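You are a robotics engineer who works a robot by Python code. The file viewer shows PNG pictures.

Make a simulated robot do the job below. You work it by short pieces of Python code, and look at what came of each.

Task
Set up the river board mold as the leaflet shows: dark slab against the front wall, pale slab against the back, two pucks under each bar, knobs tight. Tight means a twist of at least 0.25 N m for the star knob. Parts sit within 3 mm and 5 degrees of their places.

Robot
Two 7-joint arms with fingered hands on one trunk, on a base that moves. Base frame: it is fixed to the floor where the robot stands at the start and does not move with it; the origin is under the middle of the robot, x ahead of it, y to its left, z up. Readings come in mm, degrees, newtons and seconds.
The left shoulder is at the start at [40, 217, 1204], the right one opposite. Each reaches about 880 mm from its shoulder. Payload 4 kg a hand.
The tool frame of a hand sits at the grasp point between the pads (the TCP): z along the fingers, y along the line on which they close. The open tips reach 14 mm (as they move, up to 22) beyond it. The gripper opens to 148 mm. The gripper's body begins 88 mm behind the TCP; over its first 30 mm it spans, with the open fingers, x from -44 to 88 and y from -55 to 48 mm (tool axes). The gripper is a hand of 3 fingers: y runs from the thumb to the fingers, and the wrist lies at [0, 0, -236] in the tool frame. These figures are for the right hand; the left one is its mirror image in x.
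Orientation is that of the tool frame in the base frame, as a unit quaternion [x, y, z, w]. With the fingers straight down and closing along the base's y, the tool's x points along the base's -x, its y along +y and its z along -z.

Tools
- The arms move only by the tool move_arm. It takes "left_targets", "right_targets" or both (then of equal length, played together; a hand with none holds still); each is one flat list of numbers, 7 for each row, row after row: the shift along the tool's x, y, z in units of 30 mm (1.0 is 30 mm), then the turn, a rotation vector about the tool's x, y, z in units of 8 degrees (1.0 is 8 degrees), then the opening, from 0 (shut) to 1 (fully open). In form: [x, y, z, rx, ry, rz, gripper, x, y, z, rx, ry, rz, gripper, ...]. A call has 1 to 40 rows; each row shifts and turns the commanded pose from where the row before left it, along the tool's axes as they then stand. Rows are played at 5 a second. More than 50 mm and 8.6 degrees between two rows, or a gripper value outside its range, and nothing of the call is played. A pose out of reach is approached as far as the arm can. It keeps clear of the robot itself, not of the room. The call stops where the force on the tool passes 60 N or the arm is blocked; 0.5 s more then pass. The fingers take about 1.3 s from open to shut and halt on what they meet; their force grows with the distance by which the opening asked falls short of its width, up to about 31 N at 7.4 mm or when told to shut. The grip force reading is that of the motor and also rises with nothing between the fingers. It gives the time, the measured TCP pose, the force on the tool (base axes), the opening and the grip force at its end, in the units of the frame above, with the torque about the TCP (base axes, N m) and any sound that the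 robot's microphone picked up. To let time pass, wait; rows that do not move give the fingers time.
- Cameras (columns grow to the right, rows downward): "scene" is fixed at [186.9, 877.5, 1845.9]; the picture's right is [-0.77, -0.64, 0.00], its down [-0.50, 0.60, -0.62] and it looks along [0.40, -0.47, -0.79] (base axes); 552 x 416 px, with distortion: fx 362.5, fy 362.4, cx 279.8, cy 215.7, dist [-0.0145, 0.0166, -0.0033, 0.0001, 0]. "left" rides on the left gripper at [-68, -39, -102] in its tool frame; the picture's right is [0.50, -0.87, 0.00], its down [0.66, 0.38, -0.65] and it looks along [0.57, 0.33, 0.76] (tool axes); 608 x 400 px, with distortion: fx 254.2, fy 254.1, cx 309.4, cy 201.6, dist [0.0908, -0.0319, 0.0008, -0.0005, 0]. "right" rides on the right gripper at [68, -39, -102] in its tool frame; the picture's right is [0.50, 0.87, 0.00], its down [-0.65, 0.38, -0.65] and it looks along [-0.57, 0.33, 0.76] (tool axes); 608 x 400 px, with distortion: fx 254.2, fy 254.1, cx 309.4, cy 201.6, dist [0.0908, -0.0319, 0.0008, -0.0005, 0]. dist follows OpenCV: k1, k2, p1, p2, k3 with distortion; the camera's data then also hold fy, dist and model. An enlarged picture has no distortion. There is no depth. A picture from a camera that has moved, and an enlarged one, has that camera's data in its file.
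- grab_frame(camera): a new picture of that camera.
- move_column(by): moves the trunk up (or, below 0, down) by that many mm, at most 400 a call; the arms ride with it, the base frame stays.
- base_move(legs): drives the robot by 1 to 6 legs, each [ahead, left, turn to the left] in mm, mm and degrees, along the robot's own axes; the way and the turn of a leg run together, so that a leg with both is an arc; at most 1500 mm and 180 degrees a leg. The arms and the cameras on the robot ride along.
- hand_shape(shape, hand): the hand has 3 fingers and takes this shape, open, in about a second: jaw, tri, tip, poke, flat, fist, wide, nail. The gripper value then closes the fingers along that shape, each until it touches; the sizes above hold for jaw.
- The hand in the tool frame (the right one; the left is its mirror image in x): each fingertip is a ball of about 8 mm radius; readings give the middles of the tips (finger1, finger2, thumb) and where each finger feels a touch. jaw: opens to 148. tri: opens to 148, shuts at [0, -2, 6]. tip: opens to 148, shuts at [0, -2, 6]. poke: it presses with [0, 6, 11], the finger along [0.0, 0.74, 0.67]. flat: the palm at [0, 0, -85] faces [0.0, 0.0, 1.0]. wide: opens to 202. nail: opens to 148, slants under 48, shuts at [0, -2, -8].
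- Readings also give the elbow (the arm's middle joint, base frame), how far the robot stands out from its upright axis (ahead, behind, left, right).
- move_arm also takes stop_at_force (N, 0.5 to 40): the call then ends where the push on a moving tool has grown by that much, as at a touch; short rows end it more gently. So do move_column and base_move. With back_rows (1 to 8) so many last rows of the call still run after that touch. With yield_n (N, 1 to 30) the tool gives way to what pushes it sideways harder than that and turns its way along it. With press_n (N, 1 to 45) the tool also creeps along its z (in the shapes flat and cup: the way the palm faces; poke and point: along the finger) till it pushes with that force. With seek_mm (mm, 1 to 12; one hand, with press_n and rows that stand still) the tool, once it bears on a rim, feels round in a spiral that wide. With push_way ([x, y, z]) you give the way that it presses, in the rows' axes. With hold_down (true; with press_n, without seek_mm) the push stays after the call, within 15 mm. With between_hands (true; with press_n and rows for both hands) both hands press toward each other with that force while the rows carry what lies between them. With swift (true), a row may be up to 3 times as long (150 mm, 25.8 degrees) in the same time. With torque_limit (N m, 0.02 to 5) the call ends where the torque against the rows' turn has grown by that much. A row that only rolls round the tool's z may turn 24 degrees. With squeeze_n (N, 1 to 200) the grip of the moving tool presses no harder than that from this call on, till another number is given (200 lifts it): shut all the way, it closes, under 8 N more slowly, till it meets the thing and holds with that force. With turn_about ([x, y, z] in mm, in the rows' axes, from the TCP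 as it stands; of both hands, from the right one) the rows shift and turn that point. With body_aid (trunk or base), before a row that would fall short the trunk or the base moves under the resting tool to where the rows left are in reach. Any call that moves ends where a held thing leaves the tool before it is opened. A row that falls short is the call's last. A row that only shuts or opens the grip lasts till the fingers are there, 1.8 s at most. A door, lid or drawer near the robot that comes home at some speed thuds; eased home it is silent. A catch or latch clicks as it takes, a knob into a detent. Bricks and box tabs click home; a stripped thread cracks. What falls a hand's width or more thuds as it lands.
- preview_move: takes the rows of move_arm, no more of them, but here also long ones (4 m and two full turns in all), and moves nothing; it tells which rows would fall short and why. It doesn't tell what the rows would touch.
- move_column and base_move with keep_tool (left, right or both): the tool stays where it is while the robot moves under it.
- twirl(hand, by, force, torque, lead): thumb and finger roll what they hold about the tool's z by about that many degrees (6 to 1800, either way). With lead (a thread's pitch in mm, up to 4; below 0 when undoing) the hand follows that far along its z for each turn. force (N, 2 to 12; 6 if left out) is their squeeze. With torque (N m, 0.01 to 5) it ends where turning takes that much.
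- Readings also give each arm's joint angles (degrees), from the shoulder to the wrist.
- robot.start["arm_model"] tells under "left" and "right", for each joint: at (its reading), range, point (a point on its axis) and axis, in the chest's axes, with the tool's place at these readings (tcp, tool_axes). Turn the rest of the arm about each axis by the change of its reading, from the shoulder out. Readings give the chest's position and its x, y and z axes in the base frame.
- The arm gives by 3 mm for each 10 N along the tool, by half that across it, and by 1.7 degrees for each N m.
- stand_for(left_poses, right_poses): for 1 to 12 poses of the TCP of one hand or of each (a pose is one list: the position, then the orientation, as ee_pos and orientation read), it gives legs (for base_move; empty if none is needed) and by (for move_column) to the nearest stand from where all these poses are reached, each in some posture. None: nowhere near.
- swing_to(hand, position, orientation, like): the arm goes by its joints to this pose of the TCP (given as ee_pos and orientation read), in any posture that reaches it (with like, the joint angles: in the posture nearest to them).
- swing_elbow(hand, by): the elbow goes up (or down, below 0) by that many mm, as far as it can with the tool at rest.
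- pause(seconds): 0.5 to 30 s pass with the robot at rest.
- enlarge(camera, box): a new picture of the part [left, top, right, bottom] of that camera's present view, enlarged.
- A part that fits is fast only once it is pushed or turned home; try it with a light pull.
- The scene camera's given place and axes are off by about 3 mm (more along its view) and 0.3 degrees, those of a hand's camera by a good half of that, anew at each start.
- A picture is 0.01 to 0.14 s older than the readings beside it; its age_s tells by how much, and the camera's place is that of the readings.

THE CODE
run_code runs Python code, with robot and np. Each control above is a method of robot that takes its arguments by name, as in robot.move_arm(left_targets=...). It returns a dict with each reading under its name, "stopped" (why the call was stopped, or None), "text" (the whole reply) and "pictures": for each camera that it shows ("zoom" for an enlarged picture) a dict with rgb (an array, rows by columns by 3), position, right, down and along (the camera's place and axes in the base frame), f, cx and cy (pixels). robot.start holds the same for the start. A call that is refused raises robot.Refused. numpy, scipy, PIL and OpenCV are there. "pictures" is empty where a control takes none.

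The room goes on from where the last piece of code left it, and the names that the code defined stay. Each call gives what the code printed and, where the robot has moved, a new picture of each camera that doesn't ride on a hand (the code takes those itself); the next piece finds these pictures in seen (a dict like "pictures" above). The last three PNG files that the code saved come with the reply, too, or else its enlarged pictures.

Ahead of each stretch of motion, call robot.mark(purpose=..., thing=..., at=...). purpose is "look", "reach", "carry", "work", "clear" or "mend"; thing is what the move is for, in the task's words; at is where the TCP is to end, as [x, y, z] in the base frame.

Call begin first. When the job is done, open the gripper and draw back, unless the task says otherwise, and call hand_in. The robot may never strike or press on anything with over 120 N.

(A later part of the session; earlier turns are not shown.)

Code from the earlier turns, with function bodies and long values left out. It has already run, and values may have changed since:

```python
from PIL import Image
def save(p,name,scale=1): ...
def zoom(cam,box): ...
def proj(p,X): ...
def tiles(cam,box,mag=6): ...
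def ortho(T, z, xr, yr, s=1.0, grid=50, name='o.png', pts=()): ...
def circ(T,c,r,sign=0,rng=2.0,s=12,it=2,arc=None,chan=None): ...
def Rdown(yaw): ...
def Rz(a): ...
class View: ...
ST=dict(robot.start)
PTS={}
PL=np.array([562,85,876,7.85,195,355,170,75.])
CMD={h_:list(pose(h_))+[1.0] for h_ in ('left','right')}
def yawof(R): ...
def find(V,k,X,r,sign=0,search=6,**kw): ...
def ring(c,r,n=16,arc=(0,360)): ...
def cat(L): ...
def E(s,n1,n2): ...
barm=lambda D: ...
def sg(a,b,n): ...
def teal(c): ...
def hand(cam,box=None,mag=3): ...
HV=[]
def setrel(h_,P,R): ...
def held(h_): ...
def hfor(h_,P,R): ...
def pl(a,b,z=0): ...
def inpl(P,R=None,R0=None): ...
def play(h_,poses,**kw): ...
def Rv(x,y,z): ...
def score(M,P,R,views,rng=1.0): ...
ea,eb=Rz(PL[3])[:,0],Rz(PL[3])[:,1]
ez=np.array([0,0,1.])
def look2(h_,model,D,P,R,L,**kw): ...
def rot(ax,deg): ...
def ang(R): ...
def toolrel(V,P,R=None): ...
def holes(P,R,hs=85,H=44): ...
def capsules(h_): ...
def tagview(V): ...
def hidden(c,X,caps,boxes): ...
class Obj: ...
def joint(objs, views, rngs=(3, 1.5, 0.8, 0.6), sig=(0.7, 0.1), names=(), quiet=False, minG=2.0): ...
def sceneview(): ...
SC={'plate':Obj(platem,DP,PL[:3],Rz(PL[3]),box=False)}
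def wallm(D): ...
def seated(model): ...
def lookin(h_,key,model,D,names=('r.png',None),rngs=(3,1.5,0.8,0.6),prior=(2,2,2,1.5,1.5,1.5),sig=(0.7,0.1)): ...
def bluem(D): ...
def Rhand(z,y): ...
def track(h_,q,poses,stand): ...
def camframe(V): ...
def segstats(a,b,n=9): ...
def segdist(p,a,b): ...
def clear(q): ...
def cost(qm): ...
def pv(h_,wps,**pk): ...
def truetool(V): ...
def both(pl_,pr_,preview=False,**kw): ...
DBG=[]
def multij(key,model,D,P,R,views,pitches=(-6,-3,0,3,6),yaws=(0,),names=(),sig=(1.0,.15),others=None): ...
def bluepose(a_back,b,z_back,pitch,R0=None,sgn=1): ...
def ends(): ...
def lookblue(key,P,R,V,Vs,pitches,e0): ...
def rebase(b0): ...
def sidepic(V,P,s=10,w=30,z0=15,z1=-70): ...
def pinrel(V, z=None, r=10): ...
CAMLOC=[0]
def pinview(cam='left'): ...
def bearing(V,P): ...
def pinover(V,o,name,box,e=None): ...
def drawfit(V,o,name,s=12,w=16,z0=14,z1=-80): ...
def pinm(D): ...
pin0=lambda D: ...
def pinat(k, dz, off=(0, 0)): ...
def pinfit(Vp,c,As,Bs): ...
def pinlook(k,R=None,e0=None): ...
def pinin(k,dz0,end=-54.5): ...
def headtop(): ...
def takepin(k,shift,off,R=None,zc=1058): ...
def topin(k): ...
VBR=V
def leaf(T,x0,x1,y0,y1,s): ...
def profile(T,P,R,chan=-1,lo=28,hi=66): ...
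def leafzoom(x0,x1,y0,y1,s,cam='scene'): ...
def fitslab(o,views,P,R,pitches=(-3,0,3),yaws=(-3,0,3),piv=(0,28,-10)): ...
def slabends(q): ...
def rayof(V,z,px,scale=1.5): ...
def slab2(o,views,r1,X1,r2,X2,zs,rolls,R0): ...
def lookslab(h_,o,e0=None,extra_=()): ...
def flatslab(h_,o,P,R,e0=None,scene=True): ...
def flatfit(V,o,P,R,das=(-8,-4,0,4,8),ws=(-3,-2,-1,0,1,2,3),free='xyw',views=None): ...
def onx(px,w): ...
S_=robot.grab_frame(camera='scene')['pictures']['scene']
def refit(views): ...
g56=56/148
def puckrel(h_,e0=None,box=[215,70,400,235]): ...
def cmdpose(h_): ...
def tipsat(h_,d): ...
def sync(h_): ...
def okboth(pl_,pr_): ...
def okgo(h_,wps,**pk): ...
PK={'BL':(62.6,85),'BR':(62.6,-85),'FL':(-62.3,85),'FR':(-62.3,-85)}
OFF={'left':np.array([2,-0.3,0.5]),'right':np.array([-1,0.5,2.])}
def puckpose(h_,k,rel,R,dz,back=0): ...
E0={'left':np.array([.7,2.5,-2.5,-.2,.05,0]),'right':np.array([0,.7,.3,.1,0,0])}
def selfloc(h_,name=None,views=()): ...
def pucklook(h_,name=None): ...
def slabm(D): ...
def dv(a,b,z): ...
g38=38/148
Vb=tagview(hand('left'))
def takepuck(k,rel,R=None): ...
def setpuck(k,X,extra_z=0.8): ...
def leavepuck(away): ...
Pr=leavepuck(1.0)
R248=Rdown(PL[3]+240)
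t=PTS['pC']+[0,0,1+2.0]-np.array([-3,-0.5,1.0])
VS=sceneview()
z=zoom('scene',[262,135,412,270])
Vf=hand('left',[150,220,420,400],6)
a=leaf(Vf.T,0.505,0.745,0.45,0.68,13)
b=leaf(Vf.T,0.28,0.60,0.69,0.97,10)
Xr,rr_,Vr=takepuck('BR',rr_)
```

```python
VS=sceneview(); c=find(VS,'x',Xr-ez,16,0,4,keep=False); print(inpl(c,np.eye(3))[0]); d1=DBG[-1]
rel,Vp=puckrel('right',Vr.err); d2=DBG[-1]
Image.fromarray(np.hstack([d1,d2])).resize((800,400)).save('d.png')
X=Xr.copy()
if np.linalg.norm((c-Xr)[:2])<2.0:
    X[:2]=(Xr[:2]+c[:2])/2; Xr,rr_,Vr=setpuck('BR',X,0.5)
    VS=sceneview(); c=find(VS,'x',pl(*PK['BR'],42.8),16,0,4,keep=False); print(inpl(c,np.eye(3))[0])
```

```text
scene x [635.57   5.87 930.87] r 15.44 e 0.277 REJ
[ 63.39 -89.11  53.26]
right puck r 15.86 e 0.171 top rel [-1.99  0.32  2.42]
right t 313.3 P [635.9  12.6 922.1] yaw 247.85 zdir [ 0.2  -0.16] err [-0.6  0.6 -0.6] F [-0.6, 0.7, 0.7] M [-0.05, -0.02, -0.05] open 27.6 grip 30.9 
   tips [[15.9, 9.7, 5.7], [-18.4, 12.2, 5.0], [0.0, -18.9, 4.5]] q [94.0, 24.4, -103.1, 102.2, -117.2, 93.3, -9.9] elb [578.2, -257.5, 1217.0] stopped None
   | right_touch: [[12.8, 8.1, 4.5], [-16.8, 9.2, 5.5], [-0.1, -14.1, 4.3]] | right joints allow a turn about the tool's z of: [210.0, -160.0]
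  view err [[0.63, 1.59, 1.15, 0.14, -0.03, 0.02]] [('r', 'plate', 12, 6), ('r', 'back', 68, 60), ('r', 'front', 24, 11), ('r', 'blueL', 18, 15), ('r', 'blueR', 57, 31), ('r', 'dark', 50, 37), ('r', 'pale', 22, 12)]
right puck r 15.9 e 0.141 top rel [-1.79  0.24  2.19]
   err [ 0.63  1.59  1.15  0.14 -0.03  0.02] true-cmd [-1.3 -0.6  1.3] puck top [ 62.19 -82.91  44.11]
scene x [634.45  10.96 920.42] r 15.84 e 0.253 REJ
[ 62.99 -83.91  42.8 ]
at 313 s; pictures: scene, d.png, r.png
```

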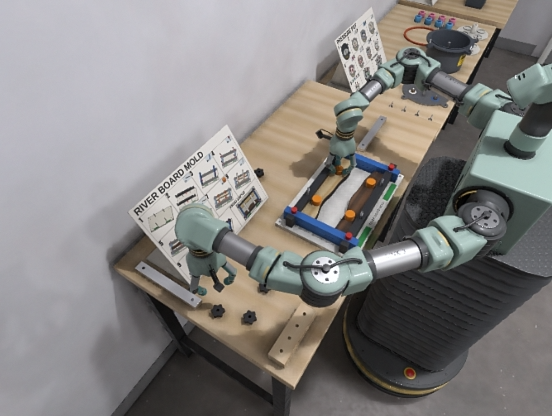

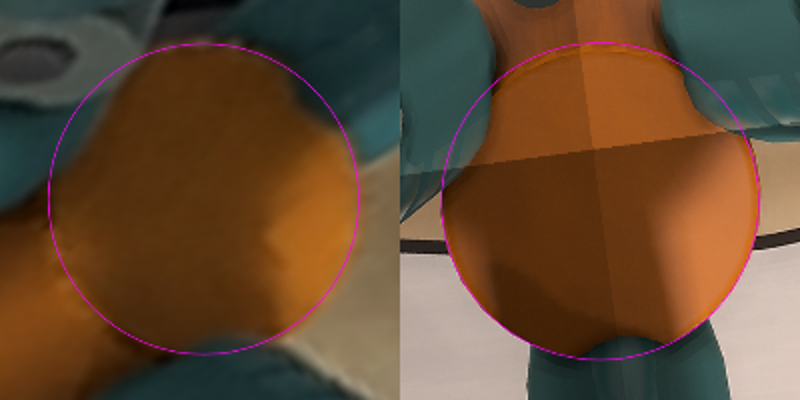

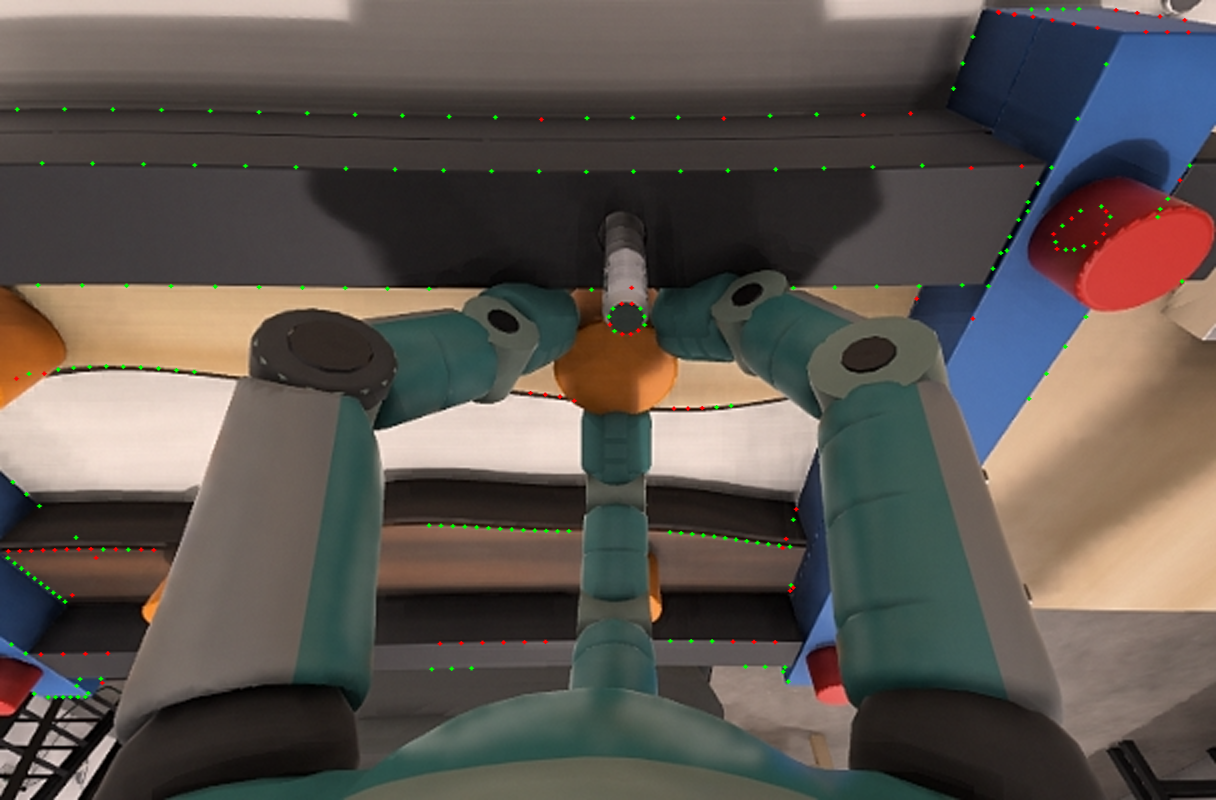

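```python
Pr,Rr,_=CMD['right']; d=dv(0.5,-1.7,0)
play('right',[[Pr+d,Rr,0],[Pr+d-ez*0.6,Rr,0],[Pr+d-ez*0.6,Rr,0]])
Xr,rr_,Vr=pucklook('right')
VS=sceneview(); c=find(VS,'x',pl(*PK['BR'],42.8),16,0,4,keep=False); print(inpl(c,np.eye(3))[0])
c=find(Vr,'x',pl(97.5,-85,76.3),3,0,2,keep=False); print(inpl(c,np.eye(3))[0])
# bar1 from the scene
VSb=tagview(View('scene',tiles('scene',[350,108,395,158],6)))
Image.fromarray(ortho(VSb.T,877,(620,720),(-430,-160),s=4,name=None)).save('b.png')
```

```text
right t 314.0 P [636.9   8.5 923.3] yaw 247.74 zdir [ 0.2  -0.16] err [-0.3 -1.9  1.2] F [-0.1, 1.1, 0.7] M [0.02, -0.02, -0.04] open 27.6 grip 31.1 
   tips [[15.9, 9.7, 5.7], [-18.4, 12.2, 5.0], [0.0, -18.9, 4.5]] q [94.0, 24.7, -103.2, 102.3, -117.2, 93.2, -10.0] elb [579.4, -261.7, 1220.2] stopped None
   | right_touch: [[13.0, 8.9, 5.6], [-16.7, 8.6, 5.0], [0.2, -13.6, 5.7]] | right joints allow a turn about the tool's z of: [210.0, -160.0]
right puck r 15.91 e 0.176 top rel [-1.79  0.21  2.15]
   err [ 1.24  0.5   0.32  0.   -0.08  0.05] true-cmd [-1.9 -0.6  1.4] puck top [ 62.08 -84.47  43.7 ]
scene x [634.11   9.8  920.42] r 15.64 e 0.35 REJ
[ 62.49 -85.01  42.8 ]
right x [669.16  14.57 953.92] r 2.95 e 0.021 
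[ 97.86 -85.15  76.3 ]
at 314 s; pictures: scene, b.png
```

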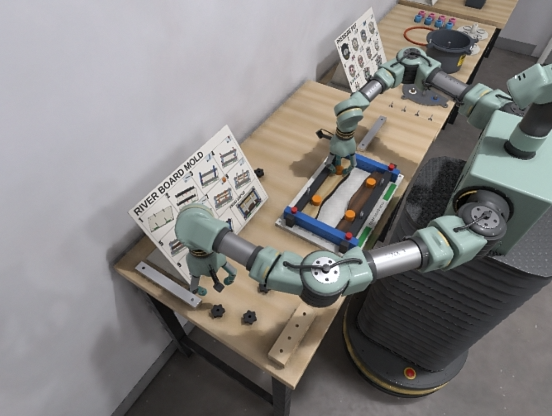

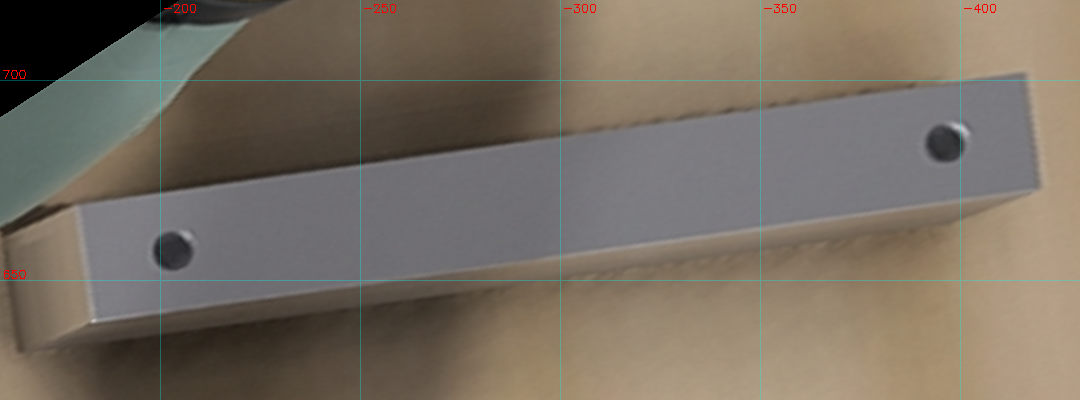

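```python
Vbar=[v for v in HV if v.cam=='right' and abs(v.cmd[0][0]-811)<4 and v.cmd[0][2]>905][-1]; Vbar.fixed=True
DBAR=np.array([240,30,16,195,5.0])
b1=Obj(barm,DBAR.copy(),np.array([671,-299.5,877.]),Rz(98),'xyzw',freeD=[0,1,2,4],box=False,prior=[5,5,4,3,3,3])
joint(dict(b=b1),[VSb,Vbar,VBR],rngs=(3,2,1.2,.7),names=(None,'l.png')); print(b1.P,yawof(b1.R)-90)
VS2=View('scene',tiles('scene',[128,250,210,315],6)); VS2.occ=[]
b2=Obj(barm,b1.D.copy(),np.array([771.5,700.2,b1.P[2]]),Rz(7),'xyw',box=False,prior=[5,5,4,3,3,3])
joint(dict(SC,b=b2),[VS2,Vb],rngs=(4,2,1.2,.7),sig=(2,.2),names=(None,'b.png')); print(b2.P,yawof(b2.R)-90)
```

```text
b [  55.37 -395.38    0.32] [89.91  0.    0.  ] [239.56  29.66  17.47   4.6 ] sd [0.12 0.03 0.06 0.02 0.4  0.07 0.1  0.08]
  view err [] [('s', 'b', 124, 95), ('r', 'b', 71, 51), ('l', 'b', 90, 69)]
[ 670.09159089 -298.55295577  877.93788227] 97.88225226967336
b [294.49 581.42   0.32] [-0.07  0.    0.  ]  sd [0.09 0.03 0.03]
  view err [[1.86, 3.81, -1.98, -0.07, -0.08, 0.07]] [('s', 'b', 144, 133), ('l', 'plate', 15, 10), ('l', 'back', 40, 31), ('l', 'blueL', 36, 32), ('l', 'b', 31, 26)]
[771.46068934 701.95879075 877.93788227] 7.897370116701964
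at 314 s; pictures: l.png, b.png
```

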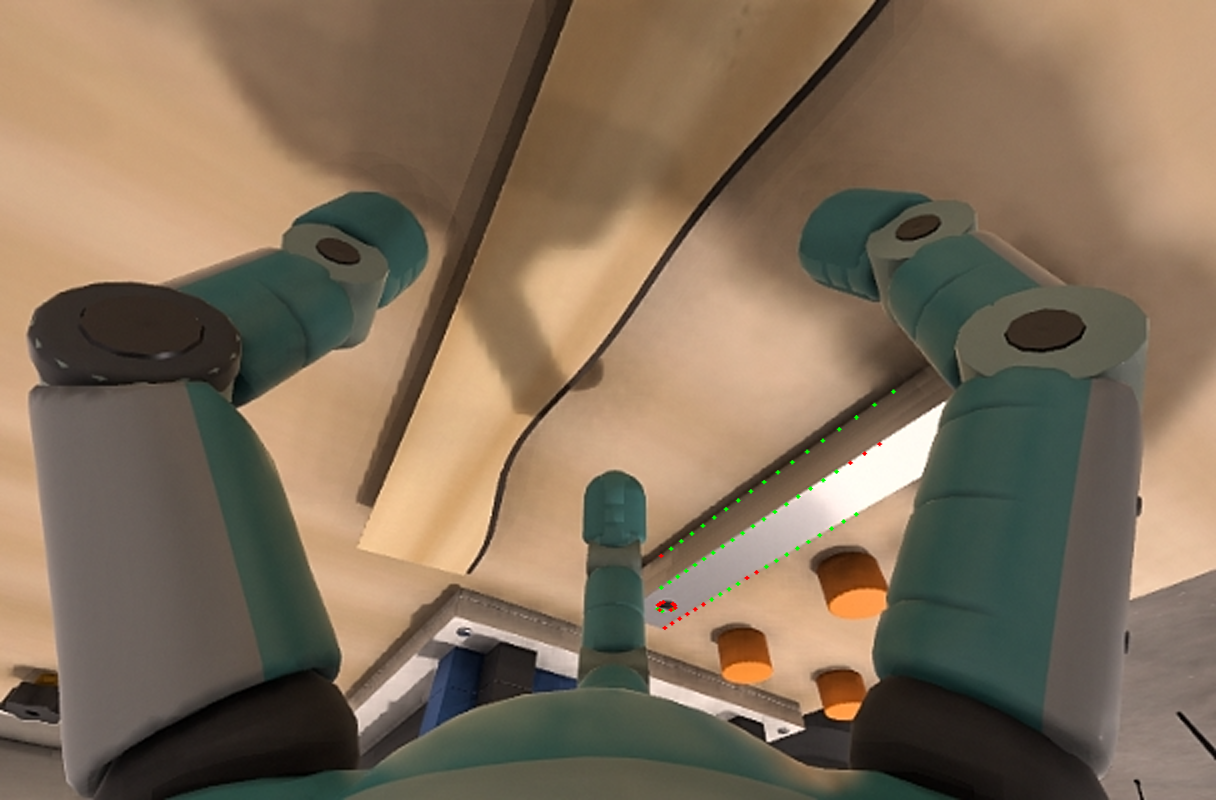

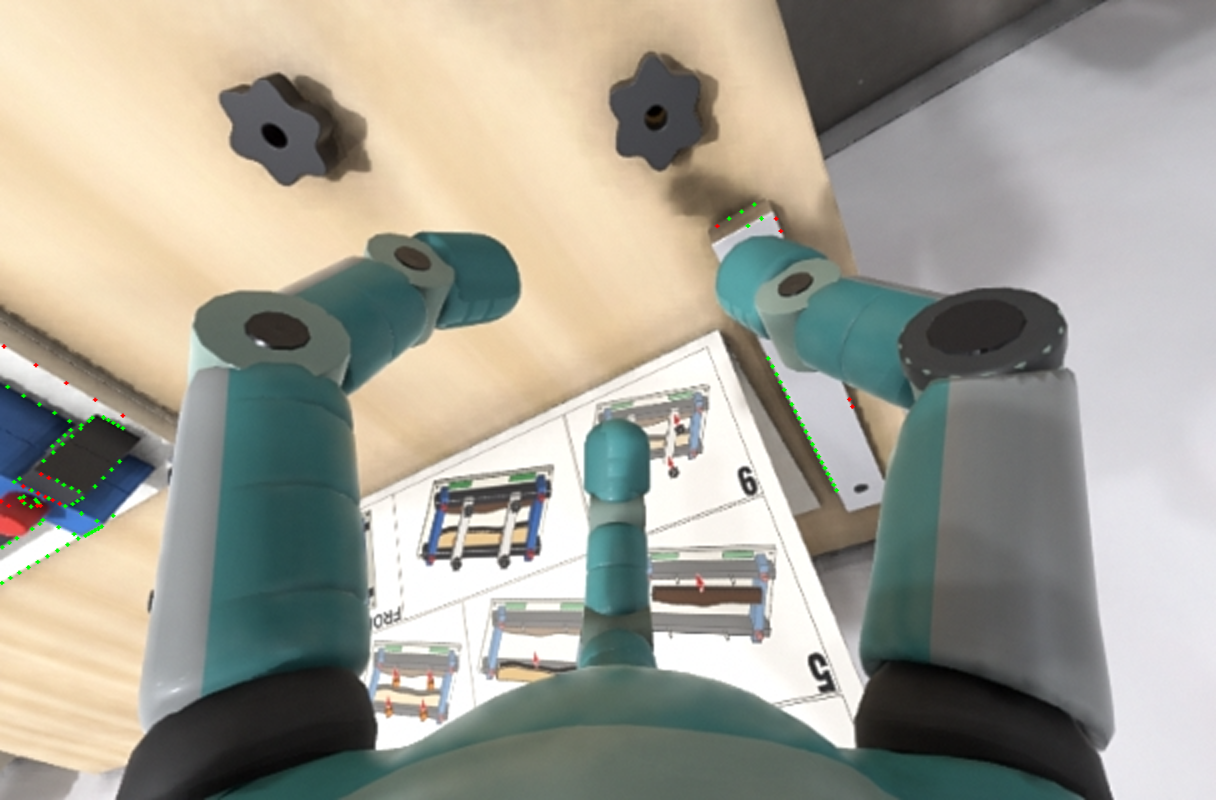

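```python
DBAR=np.array([239.6,29.7,17.7,195,4.8]); b1.D=DBAR.copy(); b2.D=DBAR.copy(); b1.freeD=[]
Pr=leavepuck(-0.7); g64=64/148
Rb=Rdown(yawof(b1.R)); G=b1.P-Rb@np.array([0,-10,-0.5]); t=G-np.array([-2,-0.5,1.5])
robot.mark(purpose='reach',thing='bar',at=list(G.round()))
okgo('right',[(Pr+ez*12-ea*1,None,None),(Pr+ez*80-ea*3,None,None),(t+[0,10,110],Rb,g64),(t,Rb,g64)],v=42,v0=5,v1=5,acc=9,blend=30)
V=tagview(hand('right')); V.err=E0['right'].copy(); VS=sceneview(); VSb2=tagview(View('scene',tiles('scene',[350,108,395,158],6)))
b1.free=''; joint(dict(SC,b=b1),[V],rngs=(4,2,1,.6),sig=(2,.2),quiet=True); b1.free='xyzw'; b1.freeD=[0,1,4]
joint(dict(SC,b=b1),[V,VSb,Vbar],rngs=(1,.6),sig=(2,.2),names=('l.png',)); pt,Rt=truetool(V); print('true-cmd',pt-CMD['right'][0],'bar in tool',toolrel(V,b1.P),yawof(Rt)-yawof(b1.R))
for k in PK: c=find(VS,'x',pl(*PK[k],42.8),16,0,4,keep=False); print(k,inpl(c,np.eye(3))[0])
z=zoom('scene',[262,135,412,270]); save(z,'s.png',1.5)
```

```text
right t 315.5 P [636.9  10.  926.2] yaw 247.74 zdir [ 0.2  -0.16] err [ 0.3 -0.3  2.1] F [-0.6, -0.5, 0.6] M [-0.01, 0.0, -0.06] open 37.6 grip 0.1 
   tips [[20.7, 12.8, 5.1], [-22.8, 13.5, 5.0], [-1.1, -22.9, 3.9]] q [94.2, 24.9, -103.1, 102.6, -117.1, 93.4, -10.0] elb [580.2, -264.4, 1221.1] stopped None
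   | right_touch: [[32.4, 12.8, 3.2], -, -] | right joints allow a turn about the tool's z of: [210.0, -160.0]
right t 320.3 P [ 661.1 -301.3  875. ] yaw 188.03 zdir [-0.08 -0.09] err [-1.1 -1.9 -0.9] F [-0.6, 0.4, 1.8] M [-0.06, 0.02, 0.02] open 63.9 grip 0.0 
   tips [[34.4, 18.7, 5.2], [-34.2, 19.9, 5.6], [-0.1, -39.5, 6.4]] q [89.1, 64.3, -105.7, 101.2, -119.4, 87.7, 12.4] elb [451.1, -470.2, 1193.1] stopped None
   | right_touch: [[33.2, 20.7, 15.4], -, -] | right joints allow a turn about the tool's z of: [170.0, -190.0]
b [  55.47 -395.4     0.35] [89.92  0.    0.  ] [239.4   29.62   4.74] sd [0.12 0.04 0.05 0.03 0.3  0.08 0.06]
  view err [[-0.86, 0.91, 1.46, 0.13, -0.13, -0.03]] [('r', 'plate', 2, 2), ('r', 'b', 96, 93), ('s', 'plate', 1, 1), ('s', 'front', 19, 15), ('s', 'blueR', 65, 61), ('s', 'dark', 18, 17), ('s', 'b', 121, 92), ('r', 'plate', 8, 8), ('r', 'back', 10, 8), ('r', 'blueR', 16, 8), ('r', 'b', 71, 46)]
true-cmd [-3.25697655  1.57868377 -0.02285501] bar in tool [  2.28 -11.07  -1.99] 0.08591908582150154
scene x [609.89 179.19 920.42] r 15.79 e 0.192 REJ
BL [61.99 86.1  42.8 ]
scene x [632.94   9.85 920.42] r 15.68 e 0.186 REJ
BR [ 61.33 -84.8   42.8 ]
scene x [487.58 161.94 920.42] r 15.8 e 0.082 
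FL [-61.53  85.97  42.8 ]
scene x [511.72  -7.78 920.42] r 15.84 e 0.081 
FR [-61.16 -85.46  42.8 ]
at 320 s; pictures: scene, l.png, s.png
```

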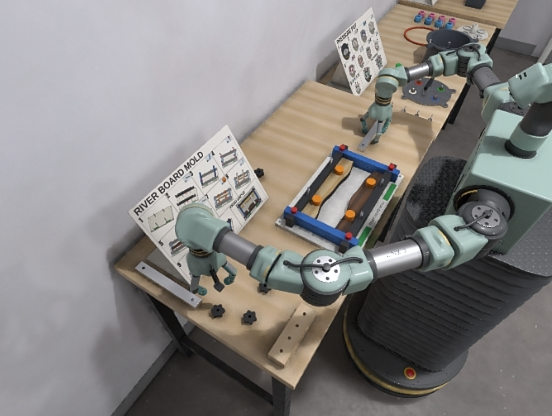

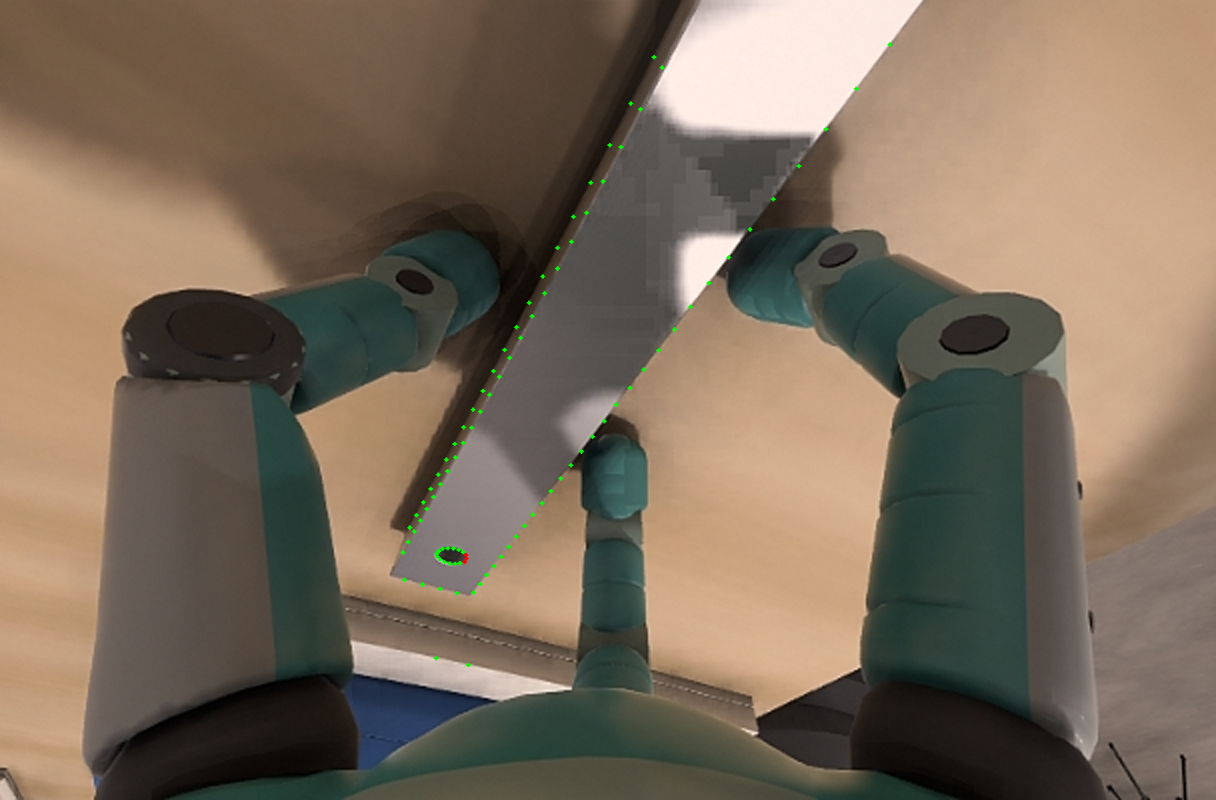

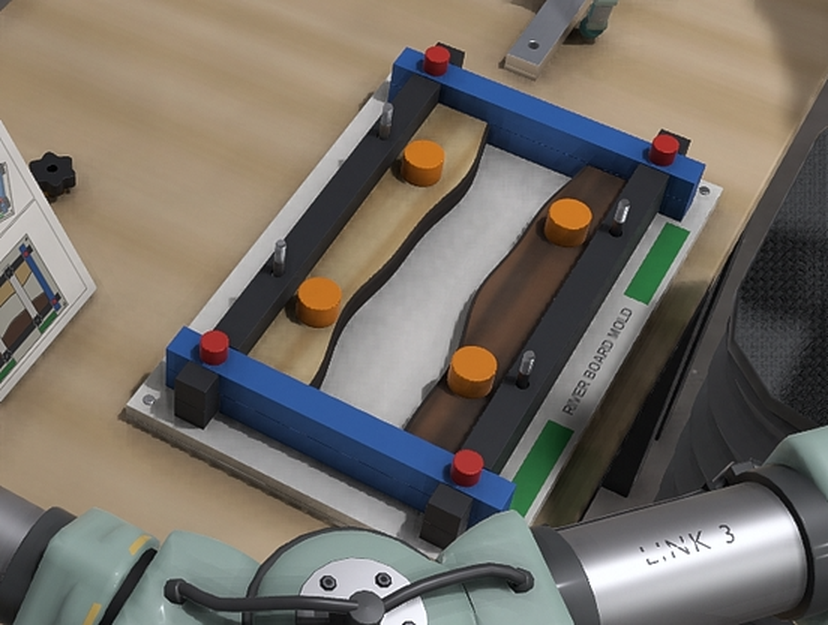

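```python
def puckm(D):
    up=[0,0,1]; c=CAMLOC[0]; o=[]
    def Z(s): return s+(np.zeros(len(s[0])),)
    o.append(Z(E(ring([0,0,-1],D[0],24,(c+70,c+290)),up,up)))
    o.append(Z(E(ring([0,0,-D[1]+1],D[0],14,(c-70,c+70)),up,up)))
    for s in(-1,1):
        e=E(sg([0,0,-3],[0,0,-D[1]+3],8),up,up); o.append(e+(np.full(8,s*D[0]),))
    return cat(o)
def scenepucks():
    out={}; ims=[]
    for k in PK:
        a,b=PK[k]; X=pl(a,b,43.8); S=pl(np.sign(a)*97.5,b,76.3); res=[]
        for j in range(3):
            q=proj(S_,(X+S)/2)[0]+[j*.31,j*.23]; Vz=View('scene',[zoom('scene',[q[0]-23,q[1]-17,q[0]+23,q[1]+17.66])]); Vz.occ=[]
            CAMLOC[0]=bearing(Vz,X); o=Obj(puckm,np.array([15.93,22.]),X-ea*np.sign(a),np.eye(3),'xy',box=False)
            joint(dict(p=o),[Vz],rngs=(2.5,1.2,.7),quiet=True)
            c,rr,e=circ(Vz.T,S,3,0,rng=1.0); res.append(np.r_[inpl(o.P,o.R)[0][:2],inpl(c,o.R)[0][:2]])
        res=np.array(res); print(k,'puck',res.mean(0)[:2].round(2),'stud',res.mean(0)[2:].round(2),'sd',res.std(0).round(2)); ims.append(drawfit(Vz,o,None,s=7,w=24)); out[k]=res.mean(0)[:2]
    Image.fromarray(np.hstack(ims)).save('p.png'); return out
pk=scenepucks()
```

```text
BL puck [61.91 86.61] stud [97.34 85.13] sd [0.02 0.14 0.02 0.07]
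BR puck [ 61.5  -84.07] stud [ 97.36 -84.68] sd [0.01 0.03 0.01 0.03]
FL puck [-61.78  86.14] stud [-97.63  85.03] sd [0.01 0.09 0.03 0.1 ]
FR puck [-61.23 -85.14] stud [-97.62 -84.88] sd [0.01 0.07 0.03 0.07]
at 320 s; pictures: p.png
```

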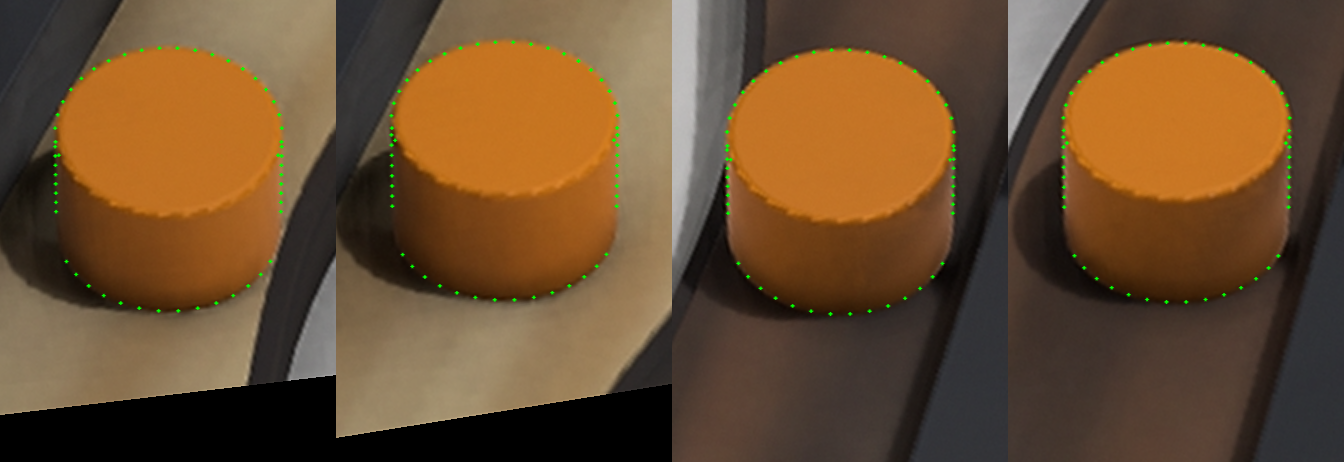

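```python
DBAR=np.array([239.5,29.65,17.7,195,4.75]); b1.D=DBAR.copy(); b2.D=DBAR.copy(); b1.freeD=[]
Pr,Rr,_=CMD['right']; Pr2=Pr+Rr@np.array([2.0,0,-0.4])
play('right',[[Pr2,Rr,0.36]]+[[Pr2,Rr,0]]*6)
if ST['right_grip_force']<20: play('right',[[Pr2,Rr,0]]*3)
def fitbar(views,P,R,pitches=(-2,0,2),yaws=(-3,0,3),dys=(0,),dxs=(0,),piv=(0,0,-8)):
    best=[]; piv=np.array(piv,float)
    for a in pitches:
      for b in yaws:
       for dy in dys:
        for dx in dxs:
         R2=R@Rv(0,a,b); q=Obj(barm,DBAR.copy(),P+R@piv-R2@piv+R[:,1]*dy+R[:,0]*dx,R2,'xyzrpw',prior=[4,4,4,3,3,3],box=False)
         joint(dict(b=q),views,rngs=(3,1.5,.8),quiet=True); best.append((score(barm(DBAR),q.P,q.R,views),q))
    best.sort(key=lambda x:-x[0])
    for s,q in best[:3]: print(round(s,1),*inpl(q.P,q.R))
    return best[0][1]
V=tagview(hand('right')); V.err=HV[-2].err.copy(); V.fixed=True; V.occ=[]; VSb2=View('scene',tiles('scene',[350,108,395,158],6)); VSb2.occ=[]
q=fitbar([V,VSb2],b1.P,b1.R,pitches=(0,),yaws=(-3,-1.5,0,1.5,3),dys=(-3,0,3)); joint(dict(b=q),[V,VSb2],rngs=(1,.6),names=('l.png',)); pt,Rt=truetool(V); print('bar in tool',toolrel(V,q.P),yawof(Rt)-yawof(q.R))
```

```text
right t 323.8 P [ 661.7 -303.   874.6] yaw 188.03 zdir [-0.09  0.08] err [-0.8 -1.6 -1.7] F [0.8, 0.3, -2.6] M [-0.03, 0.02, 0.01] open 34.1 grip 31.0 
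   tips [[6.0, 10.2, 0.7], [-4.8, 9.8, 1.7], [0.5, -28.9, 5.2]] q [89.1, 64.4, -105.6, 100.9, -119.2, 87.6, 12.0] elb [451.1, -470.2, 1193.1] stopped None
   | left_mean force: [-0.13, 0.03, 0.06] | right_mean force: [-0.5, -0.36, 0.22] | right_touch: [[3.8, 6.8, 2.3], [-3.3, 6.9, 2.8], [0.4, -25.2, 4.5]] | right joints allow a turn about the tool's z of: [170.0, -190.0]
133.9 [  58.49 -395.62   -1.3 ] [90.07 -0.81  1.22]
133.1 [  58.49 -395.67   -1.18] [90.06 -0.77  1.2 ]
133.0 [  58.48 -395.68   -1.19] [90.06 -0.78  1.19]
b [  58.5  -395.56   -1.22] [90.06 -0.77  1.23]  sd [0.14 0.03 0.1  0.18 0.07 0.02]
  view err [] [('r', 'b', 80, 67), ('s', 'b', 69, 34)]
bar in tool [  0.25 -12.17  -1.67] 0.048937308189664463
at 324 s; pictures: scene, l.png
```

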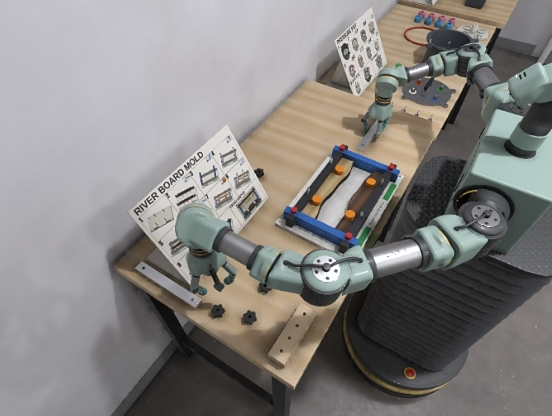

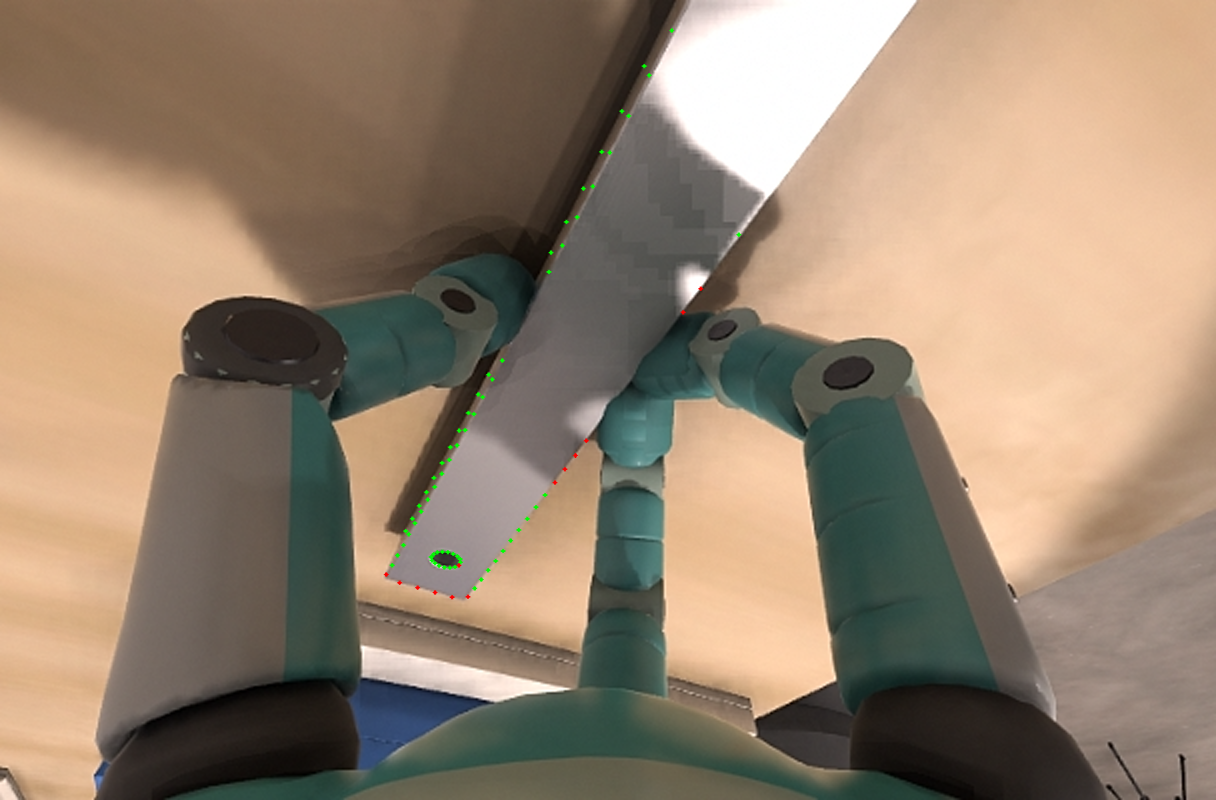

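```python
pt,Rt=truetool(V); Pb=pt+Rt@np.array([0.25,-12.2,-2.2]); setrel('right',Pb,Rz(98.03)); RB1=Rz(PL[3]+180)
P0=CMD['right'][0].copy(); Pc,Rc=hfor('right',pl(0,-85,107),RB1)
robot.mark(purpose='carry',thing='bar',at=list((Pc-[0,0,45]).round()))
okgo('right',[(P0+[0,0,135],None,0),(Pc+[0,0,28],Rc,0),(Pc,Rc,0)],v=36,w=6.5,v0=5,v1=5,acc=7,blend=35,hold=2)
def barholes(q):
    H_=[inpl(q.P+q.R@np.array([s*97.5,0,-17.7]),np.eye(3))[0] for s in(-1,1)]; H_.sort(key=lambda h:h[0]); print(' holes (bottom) front',H_[0],'back',H_[1]); return H_
def lookbar(h_,wide=True,extra_=()):
    V=selfloc(h_); VS=sceneview(); V.fixed=True; occ=V.occ; V.occ=[]
    P,R=held(h_); pt,Rt=truetool(V)
    if h_ in BREL: P,R=pt+Rt@BREL[h_][0],Rt@BREL[h_][1]
    q=fitbar([V,VS]+list(extra_),P,R,**(dict(pitches=(-3,-1.5,0,1.5,3),yaws=(-2,0,2)) if wide else dict(pitches=(-.7,0,.7),yaws=(0,))))
    V.fixed=False; V.occ=occ
    joint(dict(SC,b=q),[V,VS]+list(extra_),rngs=(1,.6,.5),sig=(2,.2),names=('l.png','s.png')); H_=barholes(q); pt,Rt=truetool(V)
    BREL[h_]=(Rt.T@(q.P-pt),Rt.T@q.R); print(' rel',BREL[h_][0].round(2),'true-cmd',(pt-CMD[h_][0]).round(1)); return q,V,VS
BREL={'right':(np.array([0.25,-12.2,-2.2]),Rt.T@Rz(98.03))}
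q,V,VS=lookbar('right')
```

```text
rel [ -1.6  -11.11  -0.59]
right t 329.6 P [575.1  -9.1 984.4] yaw 277.57 zdir [0.23 0.02] err [-0.2  0.5  0.4] F [-0.3, -0.3, -3.3] M [-0.06, 0.03, -0.02] open 33.8 grip 31.1 
   tips [[5.0, 11.0, 1.4], [-5.3, 10.6, 0.0], [0.5, -28.9, 5.2]] q [101.2, 28.9, -100.9, 117.8, -113.5, 96.6, -30.7] elb [570.4, -287.3, 1262.9] stopped None
   | left_mean force: [0.13, -0.02, 0.2] | right_mean force: [0.08, 0.13, -3.58] | right_touch: [-, -, [-1.1, -25.2, 4.5]] | right joints allow a turn about the tool's z of: [240.0, -140.0]
199.2 [  1.45 -84.38 109.59] [179.71   0.89   1.36]
199.2 [  1.46 -84.39 109.59] [179.71   0.89   1.37]
199.2 [  1.45 -84.39 109.59] [179.71   0.89   1.37]
b [  1.5  -84.49 109.51] [179.66   0.84   1.89]  sd [0.08 0.11 0.11 0.18 0.05 0.04]
  view err [[-0.35, 0.41, 2.62, -0.16, 0.16, 0.02]] [('r', 'back', 28, 24), ('r', 'front', 23, 19), ('r', 'blueR', 49, 42), ('r', 'dark', 30, 29), ('r', 'pale', 28, 24), ('r', 'b', 71, 54), ('s', 'plate', 91, 88), ('s', 'back', 93, 58), ('s', 'front', 93, 55), ('s', 'blueL', 108, 89), ('s', 'blueR', 73, 57), ('s', 'dark', 57, 54), ('s', 'pale', 25, 5), ('s', 'b', 123, 120)]
 holes (bottom) front [-95.73 -84.5   90.4 ] back [ 99.24 -85.65  93.24]
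 rel [ -0.45 -11.74  -3.15] true-cmd [ 0.3 -0.1 -0.1]
at 330 s; pictures: scene, l.png, s.png
```

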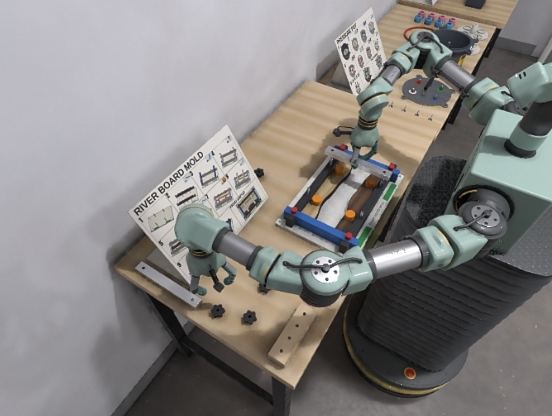

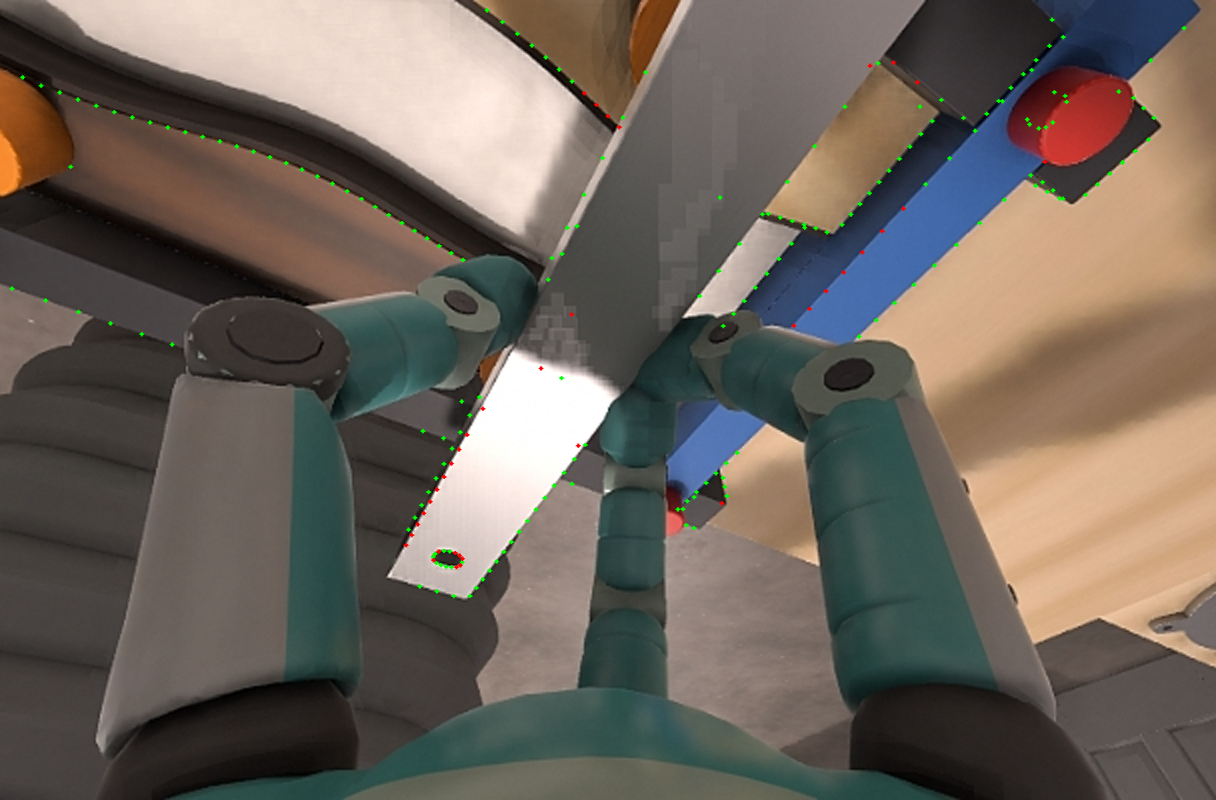

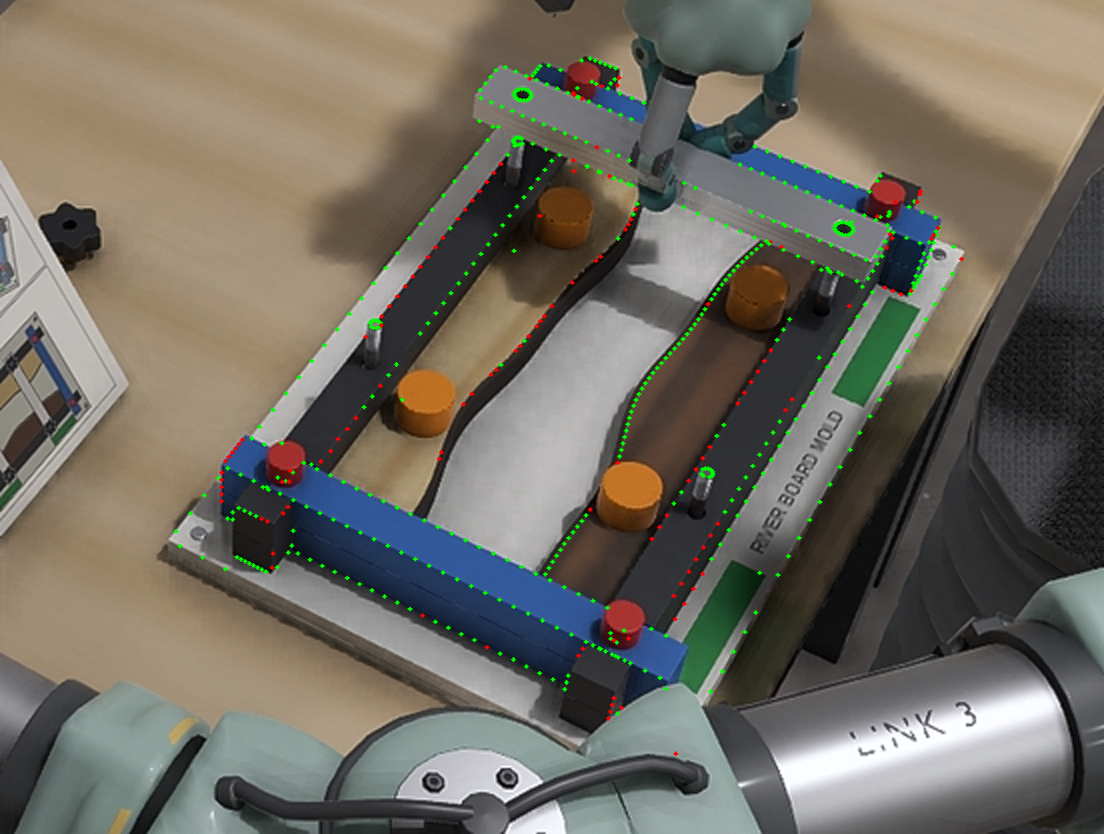

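```python
for k in('back','front','blueL','blueR','dark','pale'): SC[k].free='xyw'; SC[k].prior=np.array([1,1,1,1,1,.3])
joint(dict(SC,b=q),[V,VS],rngs=(1.5,1,.6),sig=(2,.2))
for k in SC: SC[k].free=''
barholes(q)
setrel('right',q.P,q.R); Pc,Rc=hfor('right',pl(0,-85,76.3+17.7+3),RB1)
okgo('right',[(Pc,Rc,0)],v=6,w=1,v0=3,v1=2,acc=2,hold=2)
q,V,VS=lookbar('right',wide=False)
```

```text
back [98.04  0.08 43.4 ] [90.06  0.    0.  ]  sd [0.07 0.04 0.02]
front [-97.79   0.25  43.4 ] [90.03  0.    0.  ]  sd [0.08 0.04 0.02]
blueL [ -0.18 177.83  43.4 ] [-0.  0.  0.]  sd [0.07 0.05 0.04]
blueR [   0.12 -177.64   43.4 ] [179.95   0.     0.  ]  sd [0.06 0.06 0.04]
dark [-85.04  -0.11  21.66] [-89.98   0.     0.  ]  sd [0.28 0.04 0.03]
pale [85.28 -0.96 21.87] [90.18  0.    0.  ]  sd [0.1  0.04 0.03]
b [  1.52 -84.6  109.42] [179.66   0.83   1.8 ]  sd [0.08 0.13 0.12 0.19 0.06 0.05]
  view err [[-0.24, 0.52, 2.76, -0.12, 0.14, -0.02]] [('r', 'back', 27, 26), ('r', 'front', 41, 26), ('r', 'blueR', 48, 34), ('r', 'dark', 30, 29), ('r', 'pale', 24, 18), ('r', 'b', 79, 54), ('s', 'plate', 94, 89), ('s', 'back', 118, 103), ('s', 'front', 118, 105), ('s', 'blueL', 124, 110), ('s', 'blueR', 76, 65), ('s', 'dark', 57, 54), ('s', 'pale', 60, 60), ('s', 'b', 124, 119)]
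 holes (bottom) front [-95.72 -84.58  90.32] back [ 99.26 -85.73  93.14]
rel [ -0.08 -11.52  -3.01]
right t 330.9 P [573.4 -11.3 970.1] yaw 278.13 zdir [-1.04  1.65] err [-0.5 -1.2 -1.1] F [0.3, 0.4, -2.9] M [-0.05, -0.01, -0.02] open 33.8 grip 31.0 
   tips [[5.0, 11.0, 1.4], [-5.3, 10.6, 0.0], [0.5, -28.9, 5.2]] q [99.0, 30.4, -100.9, 118.2, -113.8, 94.4, -31.2] elb [565.9, -297.0, 1250.3] stopped None
   | left_mean force: [-0.04, 0.16, 0.08] | right_mean force: [0.33, 0.18, -3.92] | right_touch: [-, -, [0.2, -25.7, 5.2]] | right joints allow a turn about the tool's z of: [240.0, -140.0]
200.8 [ -0.98 -86.11  96.08] [-179.79   -0.16   -0.08]
200.7 [ -0.98 -86.11  96.08] [-179.79   -0.16   -0.06]
200.6 [ -0.98 -86.1   96.08] [-179.78   -0.15   -0.06]
b [ -0.94 -86.14  96.06] [-179.85   -0.22    0.31]  sd [0.08 0.11 0.1  0.18 0.05 0.04]
  view err [[0.58, 1.07, 1.98, -0.05, 0.06, 0.01]] [('r', 'back', 25, 25), ('r', 'front', 34, 26), ('r', 'blueR', 47, 36), ('r', 'dark', 29, 28), ('r', 'pale', 22, 19), ('r', 'b', 65, 53), ('s', 'plate', 78, 75), ('s', 'back', 122, 111), ('s', 'front', 124, 113), ('s', 'blueL', 119, 108), ('s', 'blueR', 87, 79), ('s', 'dark', 53, 51), ('s', 'pale', 60, 59), ('s', 'b', 122, 118)]
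 holes (bottom) front [-98.51 -86.5   78.73] back [ 96.49 -85.97  77.99]
 rel [ -0.4  -11.78  -3.18] true-cmd [-0.4 -1.5 -1.1]
at 331 s; pictures: scene, l.png, s.png
```

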